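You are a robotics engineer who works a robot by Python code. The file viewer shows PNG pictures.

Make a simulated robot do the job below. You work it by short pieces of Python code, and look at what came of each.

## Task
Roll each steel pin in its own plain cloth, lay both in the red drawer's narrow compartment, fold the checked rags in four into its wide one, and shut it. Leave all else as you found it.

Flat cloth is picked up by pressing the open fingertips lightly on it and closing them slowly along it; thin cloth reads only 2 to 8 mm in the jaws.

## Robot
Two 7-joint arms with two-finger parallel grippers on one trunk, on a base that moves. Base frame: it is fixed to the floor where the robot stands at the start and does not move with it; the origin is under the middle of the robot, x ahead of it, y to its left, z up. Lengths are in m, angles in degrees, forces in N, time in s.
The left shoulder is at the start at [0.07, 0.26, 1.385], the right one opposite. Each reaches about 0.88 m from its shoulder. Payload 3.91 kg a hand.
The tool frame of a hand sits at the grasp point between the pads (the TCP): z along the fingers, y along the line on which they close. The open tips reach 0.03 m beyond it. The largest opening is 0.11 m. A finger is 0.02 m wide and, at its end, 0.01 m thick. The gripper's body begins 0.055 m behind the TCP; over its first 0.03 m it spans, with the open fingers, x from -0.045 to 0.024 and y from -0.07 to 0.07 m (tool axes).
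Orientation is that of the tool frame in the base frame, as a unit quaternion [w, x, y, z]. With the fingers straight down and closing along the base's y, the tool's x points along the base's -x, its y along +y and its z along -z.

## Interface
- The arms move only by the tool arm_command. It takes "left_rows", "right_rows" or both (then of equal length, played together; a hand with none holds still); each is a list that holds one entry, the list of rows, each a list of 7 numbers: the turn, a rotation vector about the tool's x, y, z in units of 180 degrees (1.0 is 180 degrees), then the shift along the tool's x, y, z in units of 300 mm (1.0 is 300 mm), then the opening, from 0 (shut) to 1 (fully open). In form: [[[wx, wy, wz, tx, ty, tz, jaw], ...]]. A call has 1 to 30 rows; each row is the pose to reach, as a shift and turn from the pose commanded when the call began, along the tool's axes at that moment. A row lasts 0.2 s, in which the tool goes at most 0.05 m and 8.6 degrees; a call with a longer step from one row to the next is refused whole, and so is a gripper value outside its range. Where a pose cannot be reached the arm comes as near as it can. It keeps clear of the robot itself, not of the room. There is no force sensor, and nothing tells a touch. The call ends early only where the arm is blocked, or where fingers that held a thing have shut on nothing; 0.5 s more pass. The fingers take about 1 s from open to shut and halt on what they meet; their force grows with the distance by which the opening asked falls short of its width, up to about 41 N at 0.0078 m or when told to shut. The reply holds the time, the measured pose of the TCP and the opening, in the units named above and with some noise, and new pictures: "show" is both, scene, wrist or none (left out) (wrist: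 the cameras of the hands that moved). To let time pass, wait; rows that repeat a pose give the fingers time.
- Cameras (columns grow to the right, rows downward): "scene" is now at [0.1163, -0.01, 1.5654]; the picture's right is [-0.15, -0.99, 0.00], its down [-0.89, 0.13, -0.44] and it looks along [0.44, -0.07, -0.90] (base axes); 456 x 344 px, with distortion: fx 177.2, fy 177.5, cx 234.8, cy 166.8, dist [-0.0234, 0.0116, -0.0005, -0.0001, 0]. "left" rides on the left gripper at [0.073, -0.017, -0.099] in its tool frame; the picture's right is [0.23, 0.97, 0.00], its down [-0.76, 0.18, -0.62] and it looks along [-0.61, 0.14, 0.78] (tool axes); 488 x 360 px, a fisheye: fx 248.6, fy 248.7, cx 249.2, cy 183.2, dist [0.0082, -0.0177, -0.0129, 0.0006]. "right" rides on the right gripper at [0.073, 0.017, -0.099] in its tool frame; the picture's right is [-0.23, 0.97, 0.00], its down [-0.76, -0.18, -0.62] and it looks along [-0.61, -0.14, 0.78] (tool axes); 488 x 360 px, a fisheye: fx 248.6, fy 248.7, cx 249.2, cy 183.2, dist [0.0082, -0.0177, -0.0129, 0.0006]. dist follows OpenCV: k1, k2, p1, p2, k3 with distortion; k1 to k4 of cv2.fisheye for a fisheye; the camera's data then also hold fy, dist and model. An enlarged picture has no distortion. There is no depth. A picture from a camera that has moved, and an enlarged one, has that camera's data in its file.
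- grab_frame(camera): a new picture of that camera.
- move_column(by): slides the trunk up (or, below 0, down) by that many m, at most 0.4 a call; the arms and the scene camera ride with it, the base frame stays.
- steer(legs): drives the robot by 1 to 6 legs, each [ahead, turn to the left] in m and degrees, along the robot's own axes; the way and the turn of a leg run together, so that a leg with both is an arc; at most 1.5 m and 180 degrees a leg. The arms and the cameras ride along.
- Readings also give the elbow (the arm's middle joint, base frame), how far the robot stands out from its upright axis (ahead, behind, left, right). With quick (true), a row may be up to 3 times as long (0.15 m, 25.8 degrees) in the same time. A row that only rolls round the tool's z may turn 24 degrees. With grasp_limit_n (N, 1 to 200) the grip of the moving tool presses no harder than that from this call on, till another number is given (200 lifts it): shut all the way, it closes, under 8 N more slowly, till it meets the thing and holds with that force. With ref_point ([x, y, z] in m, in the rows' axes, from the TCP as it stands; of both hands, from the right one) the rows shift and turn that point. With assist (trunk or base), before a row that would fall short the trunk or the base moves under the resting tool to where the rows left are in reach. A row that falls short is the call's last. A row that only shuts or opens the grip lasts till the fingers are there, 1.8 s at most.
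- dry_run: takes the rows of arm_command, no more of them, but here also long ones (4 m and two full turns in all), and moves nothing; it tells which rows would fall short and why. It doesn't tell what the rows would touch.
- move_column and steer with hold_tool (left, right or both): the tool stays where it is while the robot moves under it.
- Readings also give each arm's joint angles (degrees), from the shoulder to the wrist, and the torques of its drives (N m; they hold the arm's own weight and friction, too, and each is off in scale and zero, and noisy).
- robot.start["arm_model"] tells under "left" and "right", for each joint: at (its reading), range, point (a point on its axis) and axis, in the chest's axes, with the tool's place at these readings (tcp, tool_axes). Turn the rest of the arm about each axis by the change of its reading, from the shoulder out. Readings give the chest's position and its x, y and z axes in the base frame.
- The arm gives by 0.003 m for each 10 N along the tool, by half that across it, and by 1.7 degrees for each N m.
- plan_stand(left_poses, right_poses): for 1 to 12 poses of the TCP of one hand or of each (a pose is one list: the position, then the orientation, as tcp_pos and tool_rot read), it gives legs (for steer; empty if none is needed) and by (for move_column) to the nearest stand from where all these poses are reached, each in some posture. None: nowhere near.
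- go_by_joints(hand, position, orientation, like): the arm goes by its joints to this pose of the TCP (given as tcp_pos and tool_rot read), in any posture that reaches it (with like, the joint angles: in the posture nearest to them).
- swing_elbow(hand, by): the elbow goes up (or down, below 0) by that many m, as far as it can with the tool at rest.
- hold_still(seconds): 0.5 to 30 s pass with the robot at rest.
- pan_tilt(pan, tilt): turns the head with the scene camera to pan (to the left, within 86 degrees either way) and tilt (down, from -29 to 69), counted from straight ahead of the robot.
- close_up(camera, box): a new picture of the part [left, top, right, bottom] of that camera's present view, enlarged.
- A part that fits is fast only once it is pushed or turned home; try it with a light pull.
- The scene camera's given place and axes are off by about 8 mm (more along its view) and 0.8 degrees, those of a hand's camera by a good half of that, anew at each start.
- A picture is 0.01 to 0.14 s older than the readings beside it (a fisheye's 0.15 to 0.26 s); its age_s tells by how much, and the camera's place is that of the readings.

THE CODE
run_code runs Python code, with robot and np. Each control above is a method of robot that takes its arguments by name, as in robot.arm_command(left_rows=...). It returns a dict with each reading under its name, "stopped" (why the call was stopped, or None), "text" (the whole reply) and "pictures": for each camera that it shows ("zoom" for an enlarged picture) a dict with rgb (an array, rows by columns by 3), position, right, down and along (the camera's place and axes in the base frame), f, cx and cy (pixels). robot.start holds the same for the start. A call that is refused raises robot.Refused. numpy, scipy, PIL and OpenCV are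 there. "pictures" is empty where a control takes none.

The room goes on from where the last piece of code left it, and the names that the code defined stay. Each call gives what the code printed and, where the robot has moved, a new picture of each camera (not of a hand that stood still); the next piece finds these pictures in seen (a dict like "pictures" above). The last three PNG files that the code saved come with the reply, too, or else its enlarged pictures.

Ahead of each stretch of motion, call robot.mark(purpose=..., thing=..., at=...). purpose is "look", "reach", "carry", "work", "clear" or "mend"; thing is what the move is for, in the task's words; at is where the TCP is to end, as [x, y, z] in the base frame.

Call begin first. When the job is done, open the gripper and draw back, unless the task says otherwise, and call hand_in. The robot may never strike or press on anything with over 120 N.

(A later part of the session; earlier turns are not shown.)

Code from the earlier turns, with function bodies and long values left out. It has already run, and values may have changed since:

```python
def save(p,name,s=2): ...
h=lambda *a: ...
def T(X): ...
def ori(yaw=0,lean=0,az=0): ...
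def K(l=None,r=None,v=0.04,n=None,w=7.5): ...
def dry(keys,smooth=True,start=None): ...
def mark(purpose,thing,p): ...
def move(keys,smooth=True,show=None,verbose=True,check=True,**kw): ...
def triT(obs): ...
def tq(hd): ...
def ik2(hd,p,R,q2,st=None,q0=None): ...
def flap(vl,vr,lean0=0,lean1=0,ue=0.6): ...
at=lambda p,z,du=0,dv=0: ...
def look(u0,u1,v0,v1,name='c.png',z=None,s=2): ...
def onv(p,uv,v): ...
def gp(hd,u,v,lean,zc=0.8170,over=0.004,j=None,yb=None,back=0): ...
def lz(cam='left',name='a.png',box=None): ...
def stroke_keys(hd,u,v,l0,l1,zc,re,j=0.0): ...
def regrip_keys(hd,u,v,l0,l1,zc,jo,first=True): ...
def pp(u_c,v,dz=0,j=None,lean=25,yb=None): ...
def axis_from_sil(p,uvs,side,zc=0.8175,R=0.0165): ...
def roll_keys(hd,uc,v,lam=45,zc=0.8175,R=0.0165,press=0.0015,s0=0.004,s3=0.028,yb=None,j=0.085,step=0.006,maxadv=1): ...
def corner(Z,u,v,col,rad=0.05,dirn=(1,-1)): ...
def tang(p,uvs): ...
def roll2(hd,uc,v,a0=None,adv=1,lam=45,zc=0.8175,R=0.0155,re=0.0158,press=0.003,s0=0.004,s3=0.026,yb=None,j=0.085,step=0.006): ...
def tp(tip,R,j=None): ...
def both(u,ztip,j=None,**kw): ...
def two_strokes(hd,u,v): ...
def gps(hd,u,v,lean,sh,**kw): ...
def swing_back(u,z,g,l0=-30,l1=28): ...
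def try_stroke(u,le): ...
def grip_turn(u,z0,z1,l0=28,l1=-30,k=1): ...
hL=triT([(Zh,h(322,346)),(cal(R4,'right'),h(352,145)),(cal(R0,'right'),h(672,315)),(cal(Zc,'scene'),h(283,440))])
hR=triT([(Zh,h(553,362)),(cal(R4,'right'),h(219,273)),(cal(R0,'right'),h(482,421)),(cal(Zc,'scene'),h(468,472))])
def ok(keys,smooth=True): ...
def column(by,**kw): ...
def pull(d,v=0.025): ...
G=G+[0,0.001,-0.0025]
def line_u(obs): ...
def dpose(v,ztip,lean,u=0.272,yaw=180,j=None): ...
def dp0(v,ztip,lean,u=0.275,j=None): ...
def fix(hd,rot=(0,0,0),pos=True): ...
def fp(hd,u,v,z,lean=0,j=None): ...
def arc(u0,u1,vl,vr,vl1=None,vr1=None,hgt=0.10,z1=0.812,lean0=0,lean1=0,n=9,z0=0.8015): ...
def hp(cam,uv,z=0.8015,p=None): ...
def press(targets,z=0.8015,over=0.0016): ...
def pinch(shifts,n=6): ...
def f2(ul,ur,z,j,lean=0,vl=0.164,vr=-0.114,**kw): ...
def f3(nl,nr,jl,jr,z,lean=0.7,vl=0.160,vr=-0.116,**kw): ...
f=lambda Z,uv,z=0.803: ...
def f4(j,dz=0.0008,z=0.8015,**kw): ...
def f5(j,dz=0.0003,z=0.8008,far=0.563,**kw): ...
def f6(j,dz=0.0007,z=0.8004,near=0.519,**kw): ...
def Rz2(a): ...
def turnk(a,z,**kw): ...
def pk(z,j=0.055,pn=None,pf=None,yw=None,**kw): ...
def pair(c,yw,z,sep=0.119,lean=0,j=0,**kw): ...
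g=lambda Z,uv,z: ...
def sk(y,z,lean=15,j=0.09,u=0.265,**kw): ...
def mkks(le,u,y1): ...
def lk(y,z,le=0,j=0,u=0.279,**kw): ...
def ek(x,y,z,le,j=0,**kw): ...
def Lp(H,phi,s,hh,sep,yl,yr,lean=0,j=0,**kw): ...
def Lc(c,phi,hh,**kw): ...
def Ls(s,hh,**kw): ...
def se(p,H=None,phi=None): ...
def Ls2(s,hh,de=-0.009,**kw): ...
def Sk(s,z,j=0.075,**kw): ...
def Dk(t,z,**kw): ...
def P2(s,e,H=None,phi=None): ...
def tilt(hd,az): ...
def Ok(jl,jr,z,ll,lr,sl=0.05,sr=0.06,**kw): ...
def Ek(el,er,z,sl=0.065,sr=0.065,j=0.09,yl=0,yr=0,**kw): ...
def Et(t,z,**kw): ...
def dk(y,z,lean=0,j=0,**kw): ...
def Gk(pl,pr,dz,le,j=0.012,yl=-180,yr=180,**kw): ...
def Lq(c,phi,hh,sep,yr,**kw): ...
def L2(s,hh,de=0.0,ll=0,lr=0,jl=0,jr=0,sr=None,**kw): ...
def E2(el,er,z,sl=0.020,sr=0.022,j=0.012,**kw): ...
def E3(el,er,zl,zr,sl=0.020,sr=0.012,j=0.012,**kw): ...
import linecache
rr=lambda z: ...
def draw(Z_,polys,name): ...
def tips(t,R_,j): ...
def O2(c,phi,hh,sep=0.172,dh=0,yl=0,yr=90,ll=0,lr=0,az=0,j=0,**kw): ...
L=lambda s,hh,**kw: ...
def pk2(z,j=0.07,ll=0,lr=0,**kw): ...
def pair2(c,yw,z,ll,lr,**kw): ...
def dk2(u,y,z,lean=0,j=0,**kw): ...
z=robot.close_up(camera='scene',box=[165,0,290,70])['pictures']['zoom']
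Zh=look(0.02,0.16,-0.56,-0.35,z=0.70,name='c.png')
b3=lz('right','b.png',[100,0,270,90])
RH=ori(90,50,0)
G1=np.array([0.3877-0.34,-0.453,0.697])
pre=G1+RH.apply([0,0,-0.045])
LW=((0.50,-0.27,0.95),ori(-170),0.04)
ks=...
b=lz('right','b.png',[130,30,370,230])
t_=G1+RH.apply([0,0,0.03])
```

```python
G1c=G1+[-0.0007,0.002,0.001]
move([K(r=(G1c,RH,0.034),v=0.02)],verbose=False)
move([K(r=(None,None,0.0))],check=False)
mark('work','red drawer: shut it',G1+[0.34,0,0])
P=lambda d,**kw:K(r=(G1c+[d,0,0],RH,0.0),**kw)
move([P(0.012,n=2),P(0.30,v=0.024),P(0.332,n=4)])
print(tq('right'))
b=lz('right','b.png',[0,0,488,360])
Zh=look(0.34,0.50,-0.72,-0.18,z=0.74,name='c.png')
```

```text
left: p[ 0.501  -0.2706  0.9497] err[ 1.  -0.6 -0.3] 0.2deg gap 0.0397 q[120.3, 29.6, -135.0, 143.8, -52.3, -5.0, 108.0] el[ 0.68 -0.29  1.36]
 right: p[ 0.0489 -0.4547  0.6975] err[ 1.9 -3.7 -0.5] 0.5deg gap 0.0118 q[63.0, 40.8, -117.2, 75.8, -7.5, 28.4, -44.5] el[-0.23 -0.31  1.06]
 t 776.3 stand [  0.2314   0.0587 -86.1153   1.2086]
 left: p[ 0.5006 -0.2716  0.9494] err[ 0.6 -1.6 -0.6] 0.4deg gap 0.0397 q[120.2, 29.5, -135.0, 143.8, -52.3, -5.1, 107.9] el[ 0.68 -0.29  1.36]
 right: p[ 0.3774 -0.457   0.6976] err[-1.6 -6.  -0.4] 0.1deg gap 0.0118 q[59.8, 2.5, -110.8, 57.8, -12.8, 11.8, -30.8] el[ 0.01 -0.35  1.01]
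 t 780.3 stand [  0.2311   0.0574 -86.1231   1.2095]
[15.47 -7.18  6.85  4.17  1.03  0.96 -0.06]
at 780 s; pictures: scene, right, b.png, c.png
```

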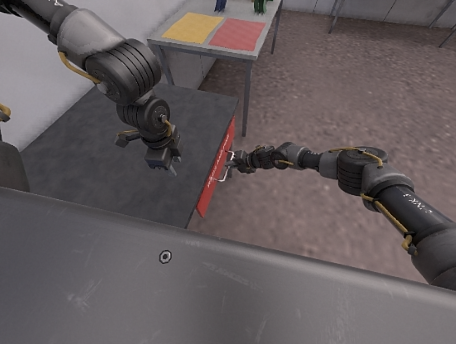

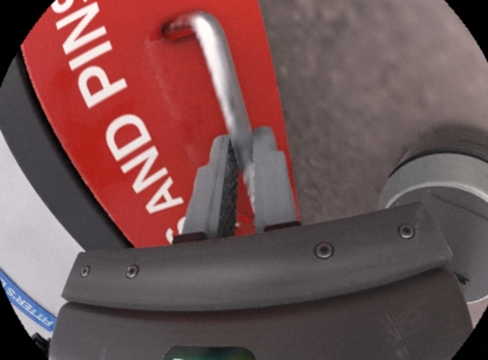

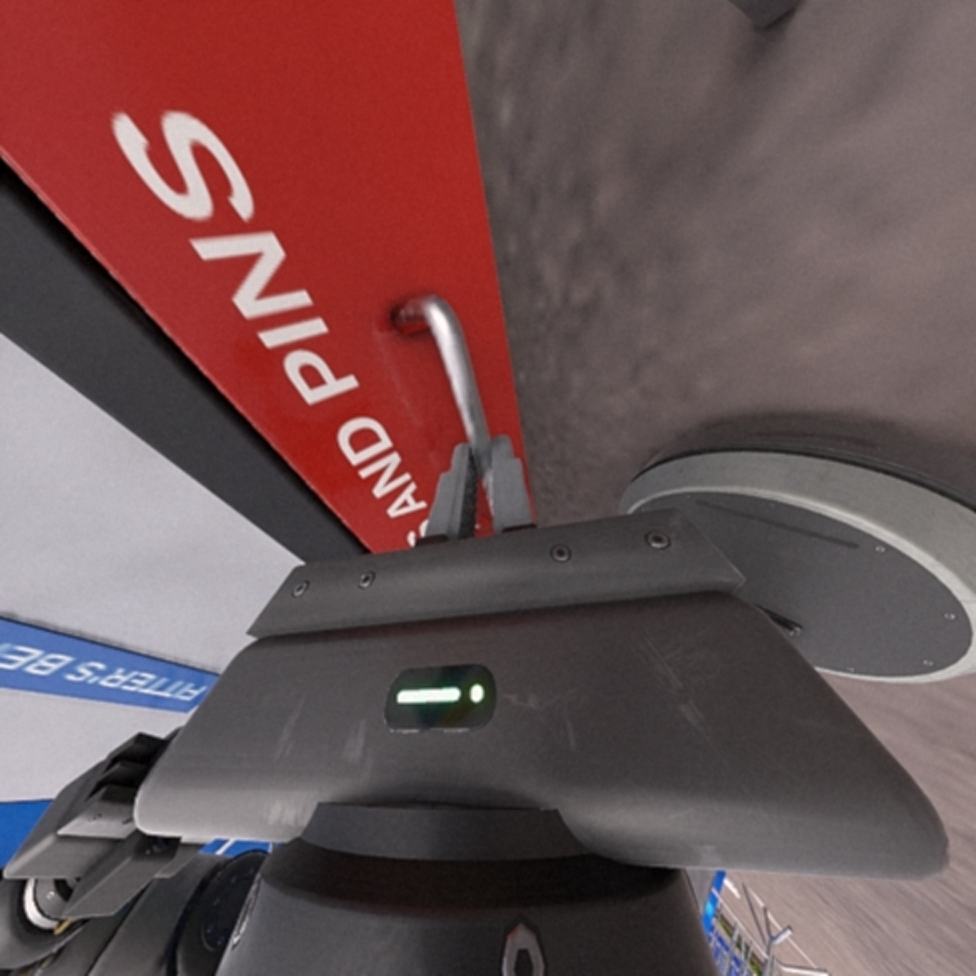

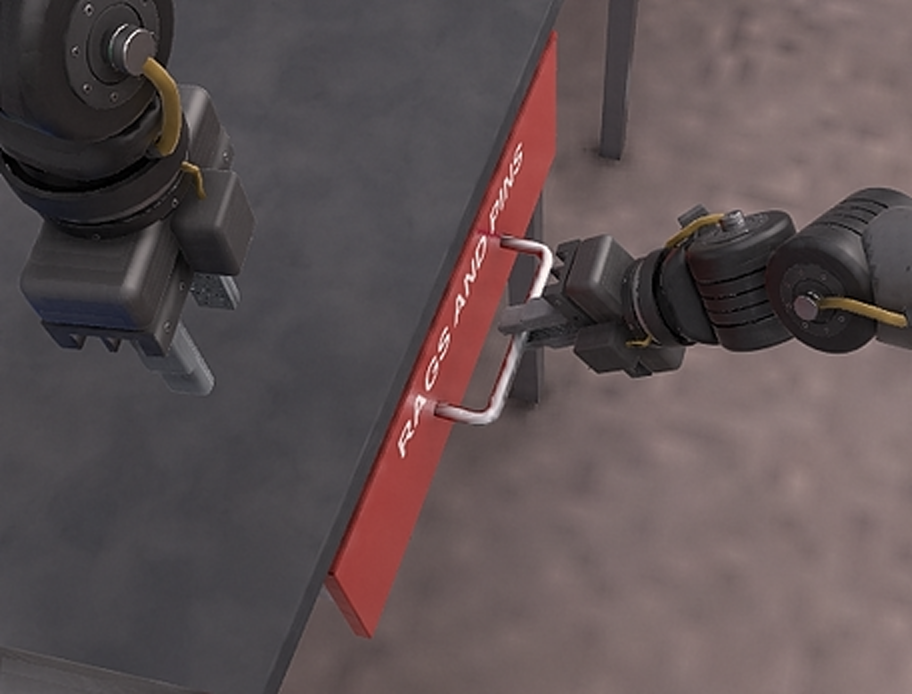

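```python
move([P(0.347,n=4)],check=False)
print(tq('right'))
Zh2=look(0.34,0.50,-0.72,-0.18,z=0.74,name='c.png')
print(g(Zh,(488,418),0.686),g(Zh,(545,250),0.686))
```

```text
left: p[ 0.4991 -0.2713  0.95  ] err[-0.9 -1.3  0. ] 0.3deg gap 0.0397 q[120.2, 29.5, -135.0, 143.8, -52.3, -5.1, 107.9] el[ 0.68 -0.29  1.36]
 right: p[ 0.3857 -0.4569  0.6976] err[-8.3 -5.9 -0.4] 0.3deg gap 0.0118 q[59.6, 0.9, -110.7, 56.0, -13.3, 11.9, -30.7] el[ 0.02 -0.35  1.01]
 t 781.5 stand [  0.2295   0.0582 -86.1821   1.2095]
[ 16.86 -11.78   9.88   5.44   2.7    1.23  -0.02]
[ 0.394 -0.375  0.686] [ 0.395 -0.533  0.686]
at 782 s; pictures: scene, right, c.png
```

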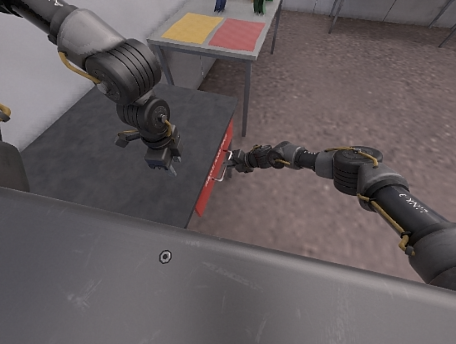

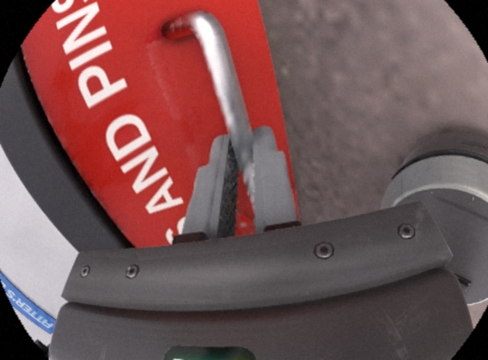

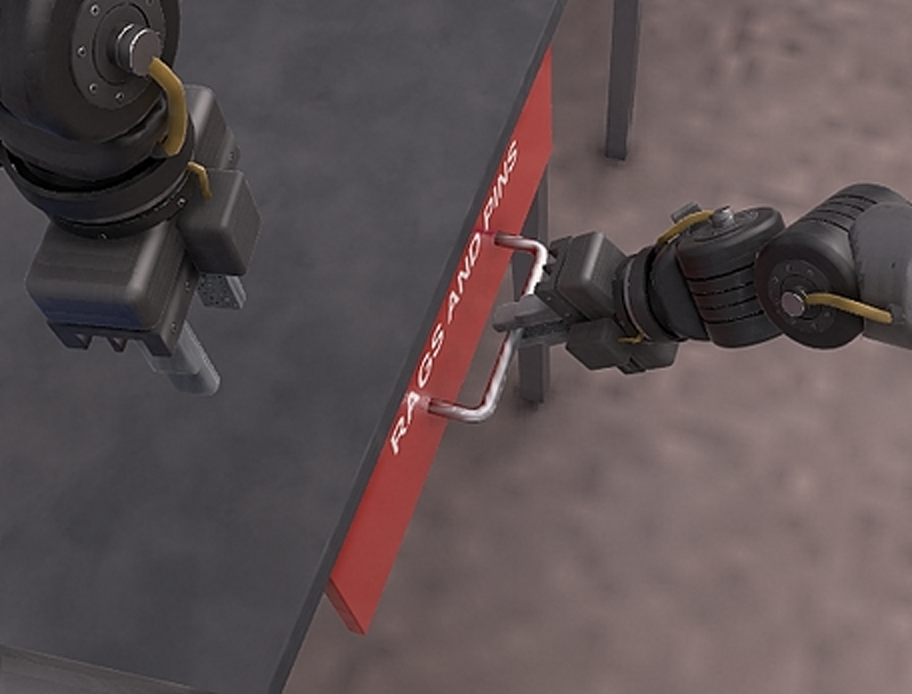

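```python
mark('clear','red drawer',(0.24,-0.455,0.82))
p1=G1c+[0.341,0,0]
move([K(r=(G1c+[0.343,0,0],RH,0.016),n=2),K(r=(p1,RH,0.036),n=2)],smooth=False,check=False,verbose=False)
move([K(r=(p1+RH.apply([0,0,-0.045]),RH,0.04),v=0.025),K(r=((0.25,-0.455,0.81),ori(90,42,0),0.07))])
Zh3=look(0.34,0.50,-0.72,-0.18,z=0.74,name='c.png')
b=lz('right','b.png',[100,20,400,260])
Zb_=look(0.45,1.1,-0.75,0.7,name='a.png')
```

```text
left: p[ 0.5009 -0.2713  0.9495] err[ 0.9 -1.3 -0.5] 0.2deg gap 0.0397 q[120.3, 29.5, -134.9, 143.7, -52.3, -4.9, 107.9] el[ 0.68 -0.29  1.36]
 right: p[ 0.25   -0.4579  0.8101] err[ 0.  -2.9  0.1] 0.5deg gap 0.0704 q[76.9, 23.5, -111.6, 92.2, -23.6, 2.3, -22.6] el[-0.13 -0.38  1.12]
 t 784.7 stand [  0.2316   0.0582 -86.1153   1.2089]
at 785 s; pictures: scene, right, c.png, b.png, a.png
```

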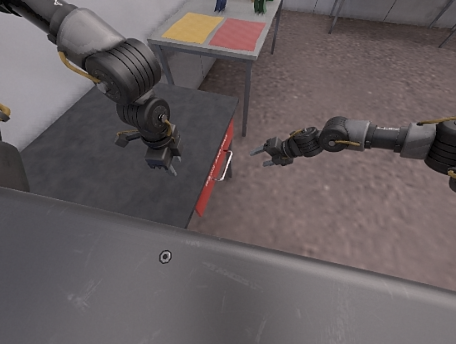

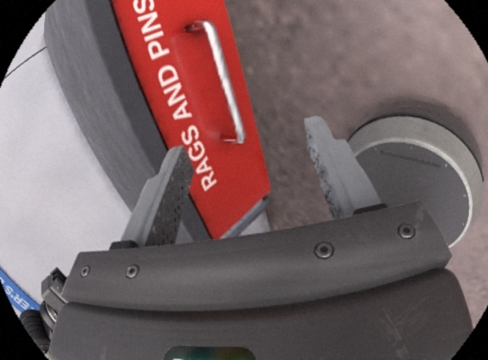

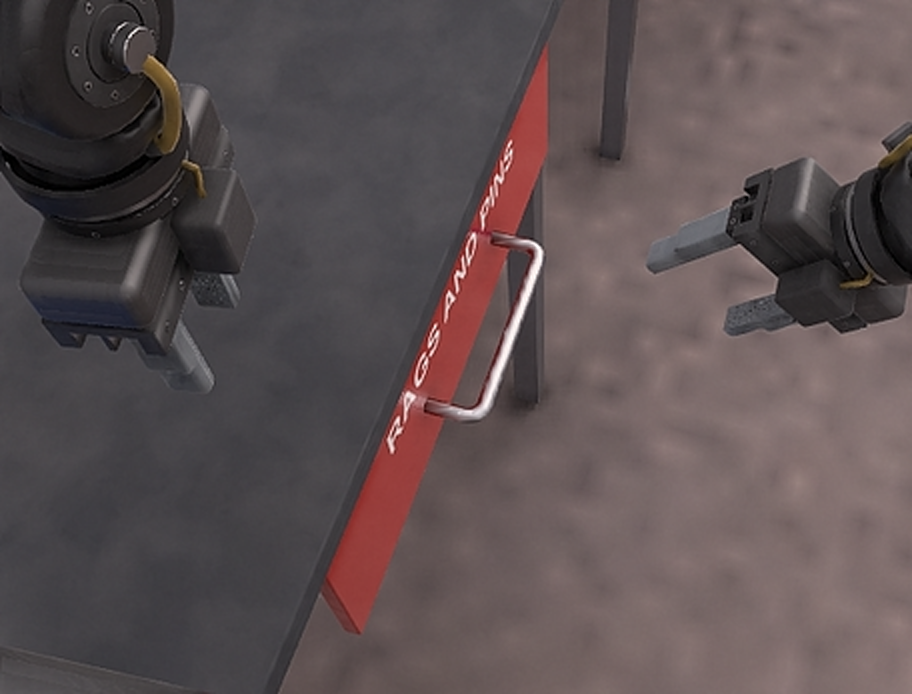

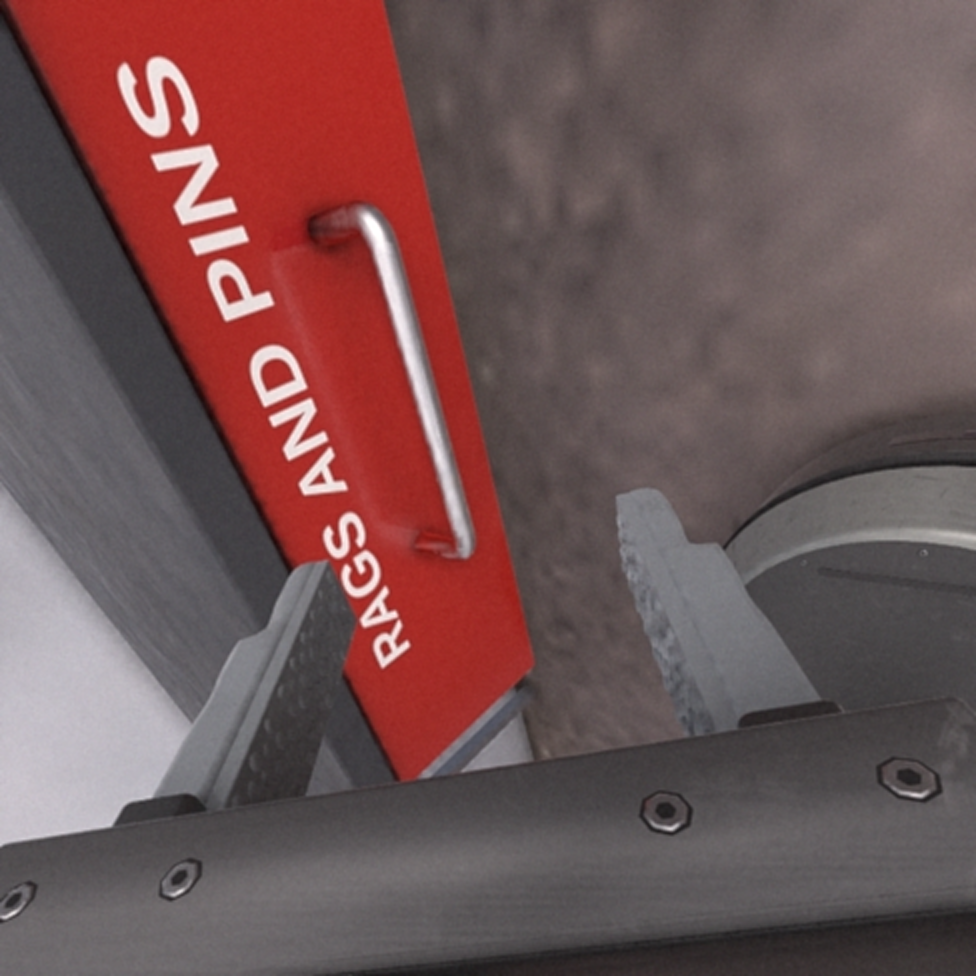

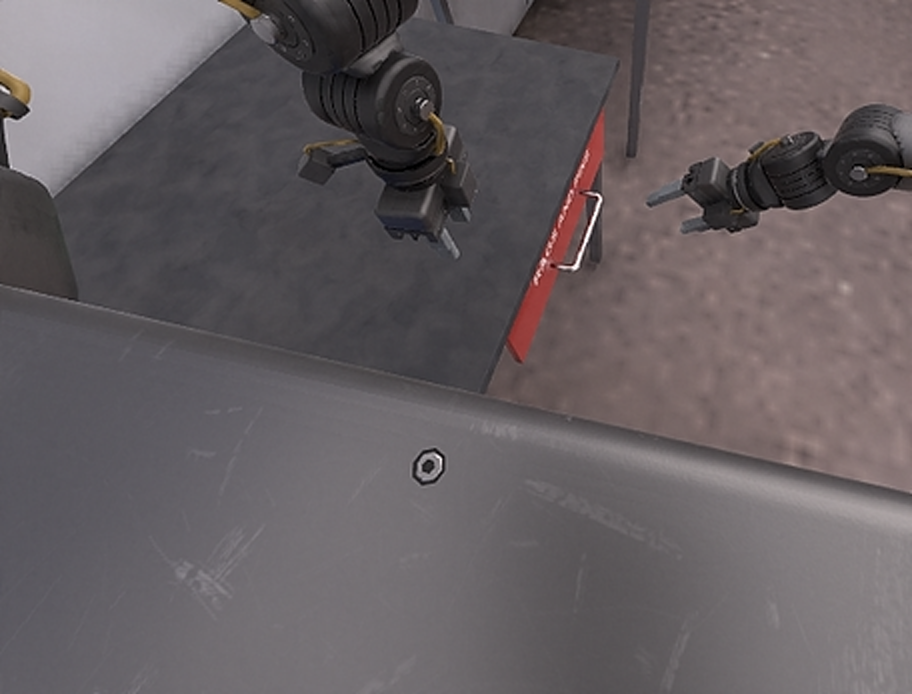

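```python
print(triT([(Zh3,h(476,415)),(b,h(465,548))]),triT([(Zh3,h(536,248)),(b,h(368,217))]))
print('start',hL,hR)
print(g(Zh3,(476,415),0.686),g(Zh3,(536,248),0.686))
```

```text
(array([ 0.4038, -0.3753,  0.6853]), [0.0006, 0.0006]) (array([ 0.4033, -0.5322,  0.6868]), [0.0008, 0.0008])
start (array([ 0.3994, -0.3773,  0.6918]), [0.0019, 0.003, 0.0016, 0.0013]) (array([ 0.4007, -0.531 ,  0.6841]), [0.002, 0.0013, 0.0027, 0.0022])
[ 0.403 -0.375  0.686] [ 0.403 -0.532  0.686]
at 785 s; pictures: none, as the robot has not moved
```

Request:
hand_in()

```text
Handed in.
```

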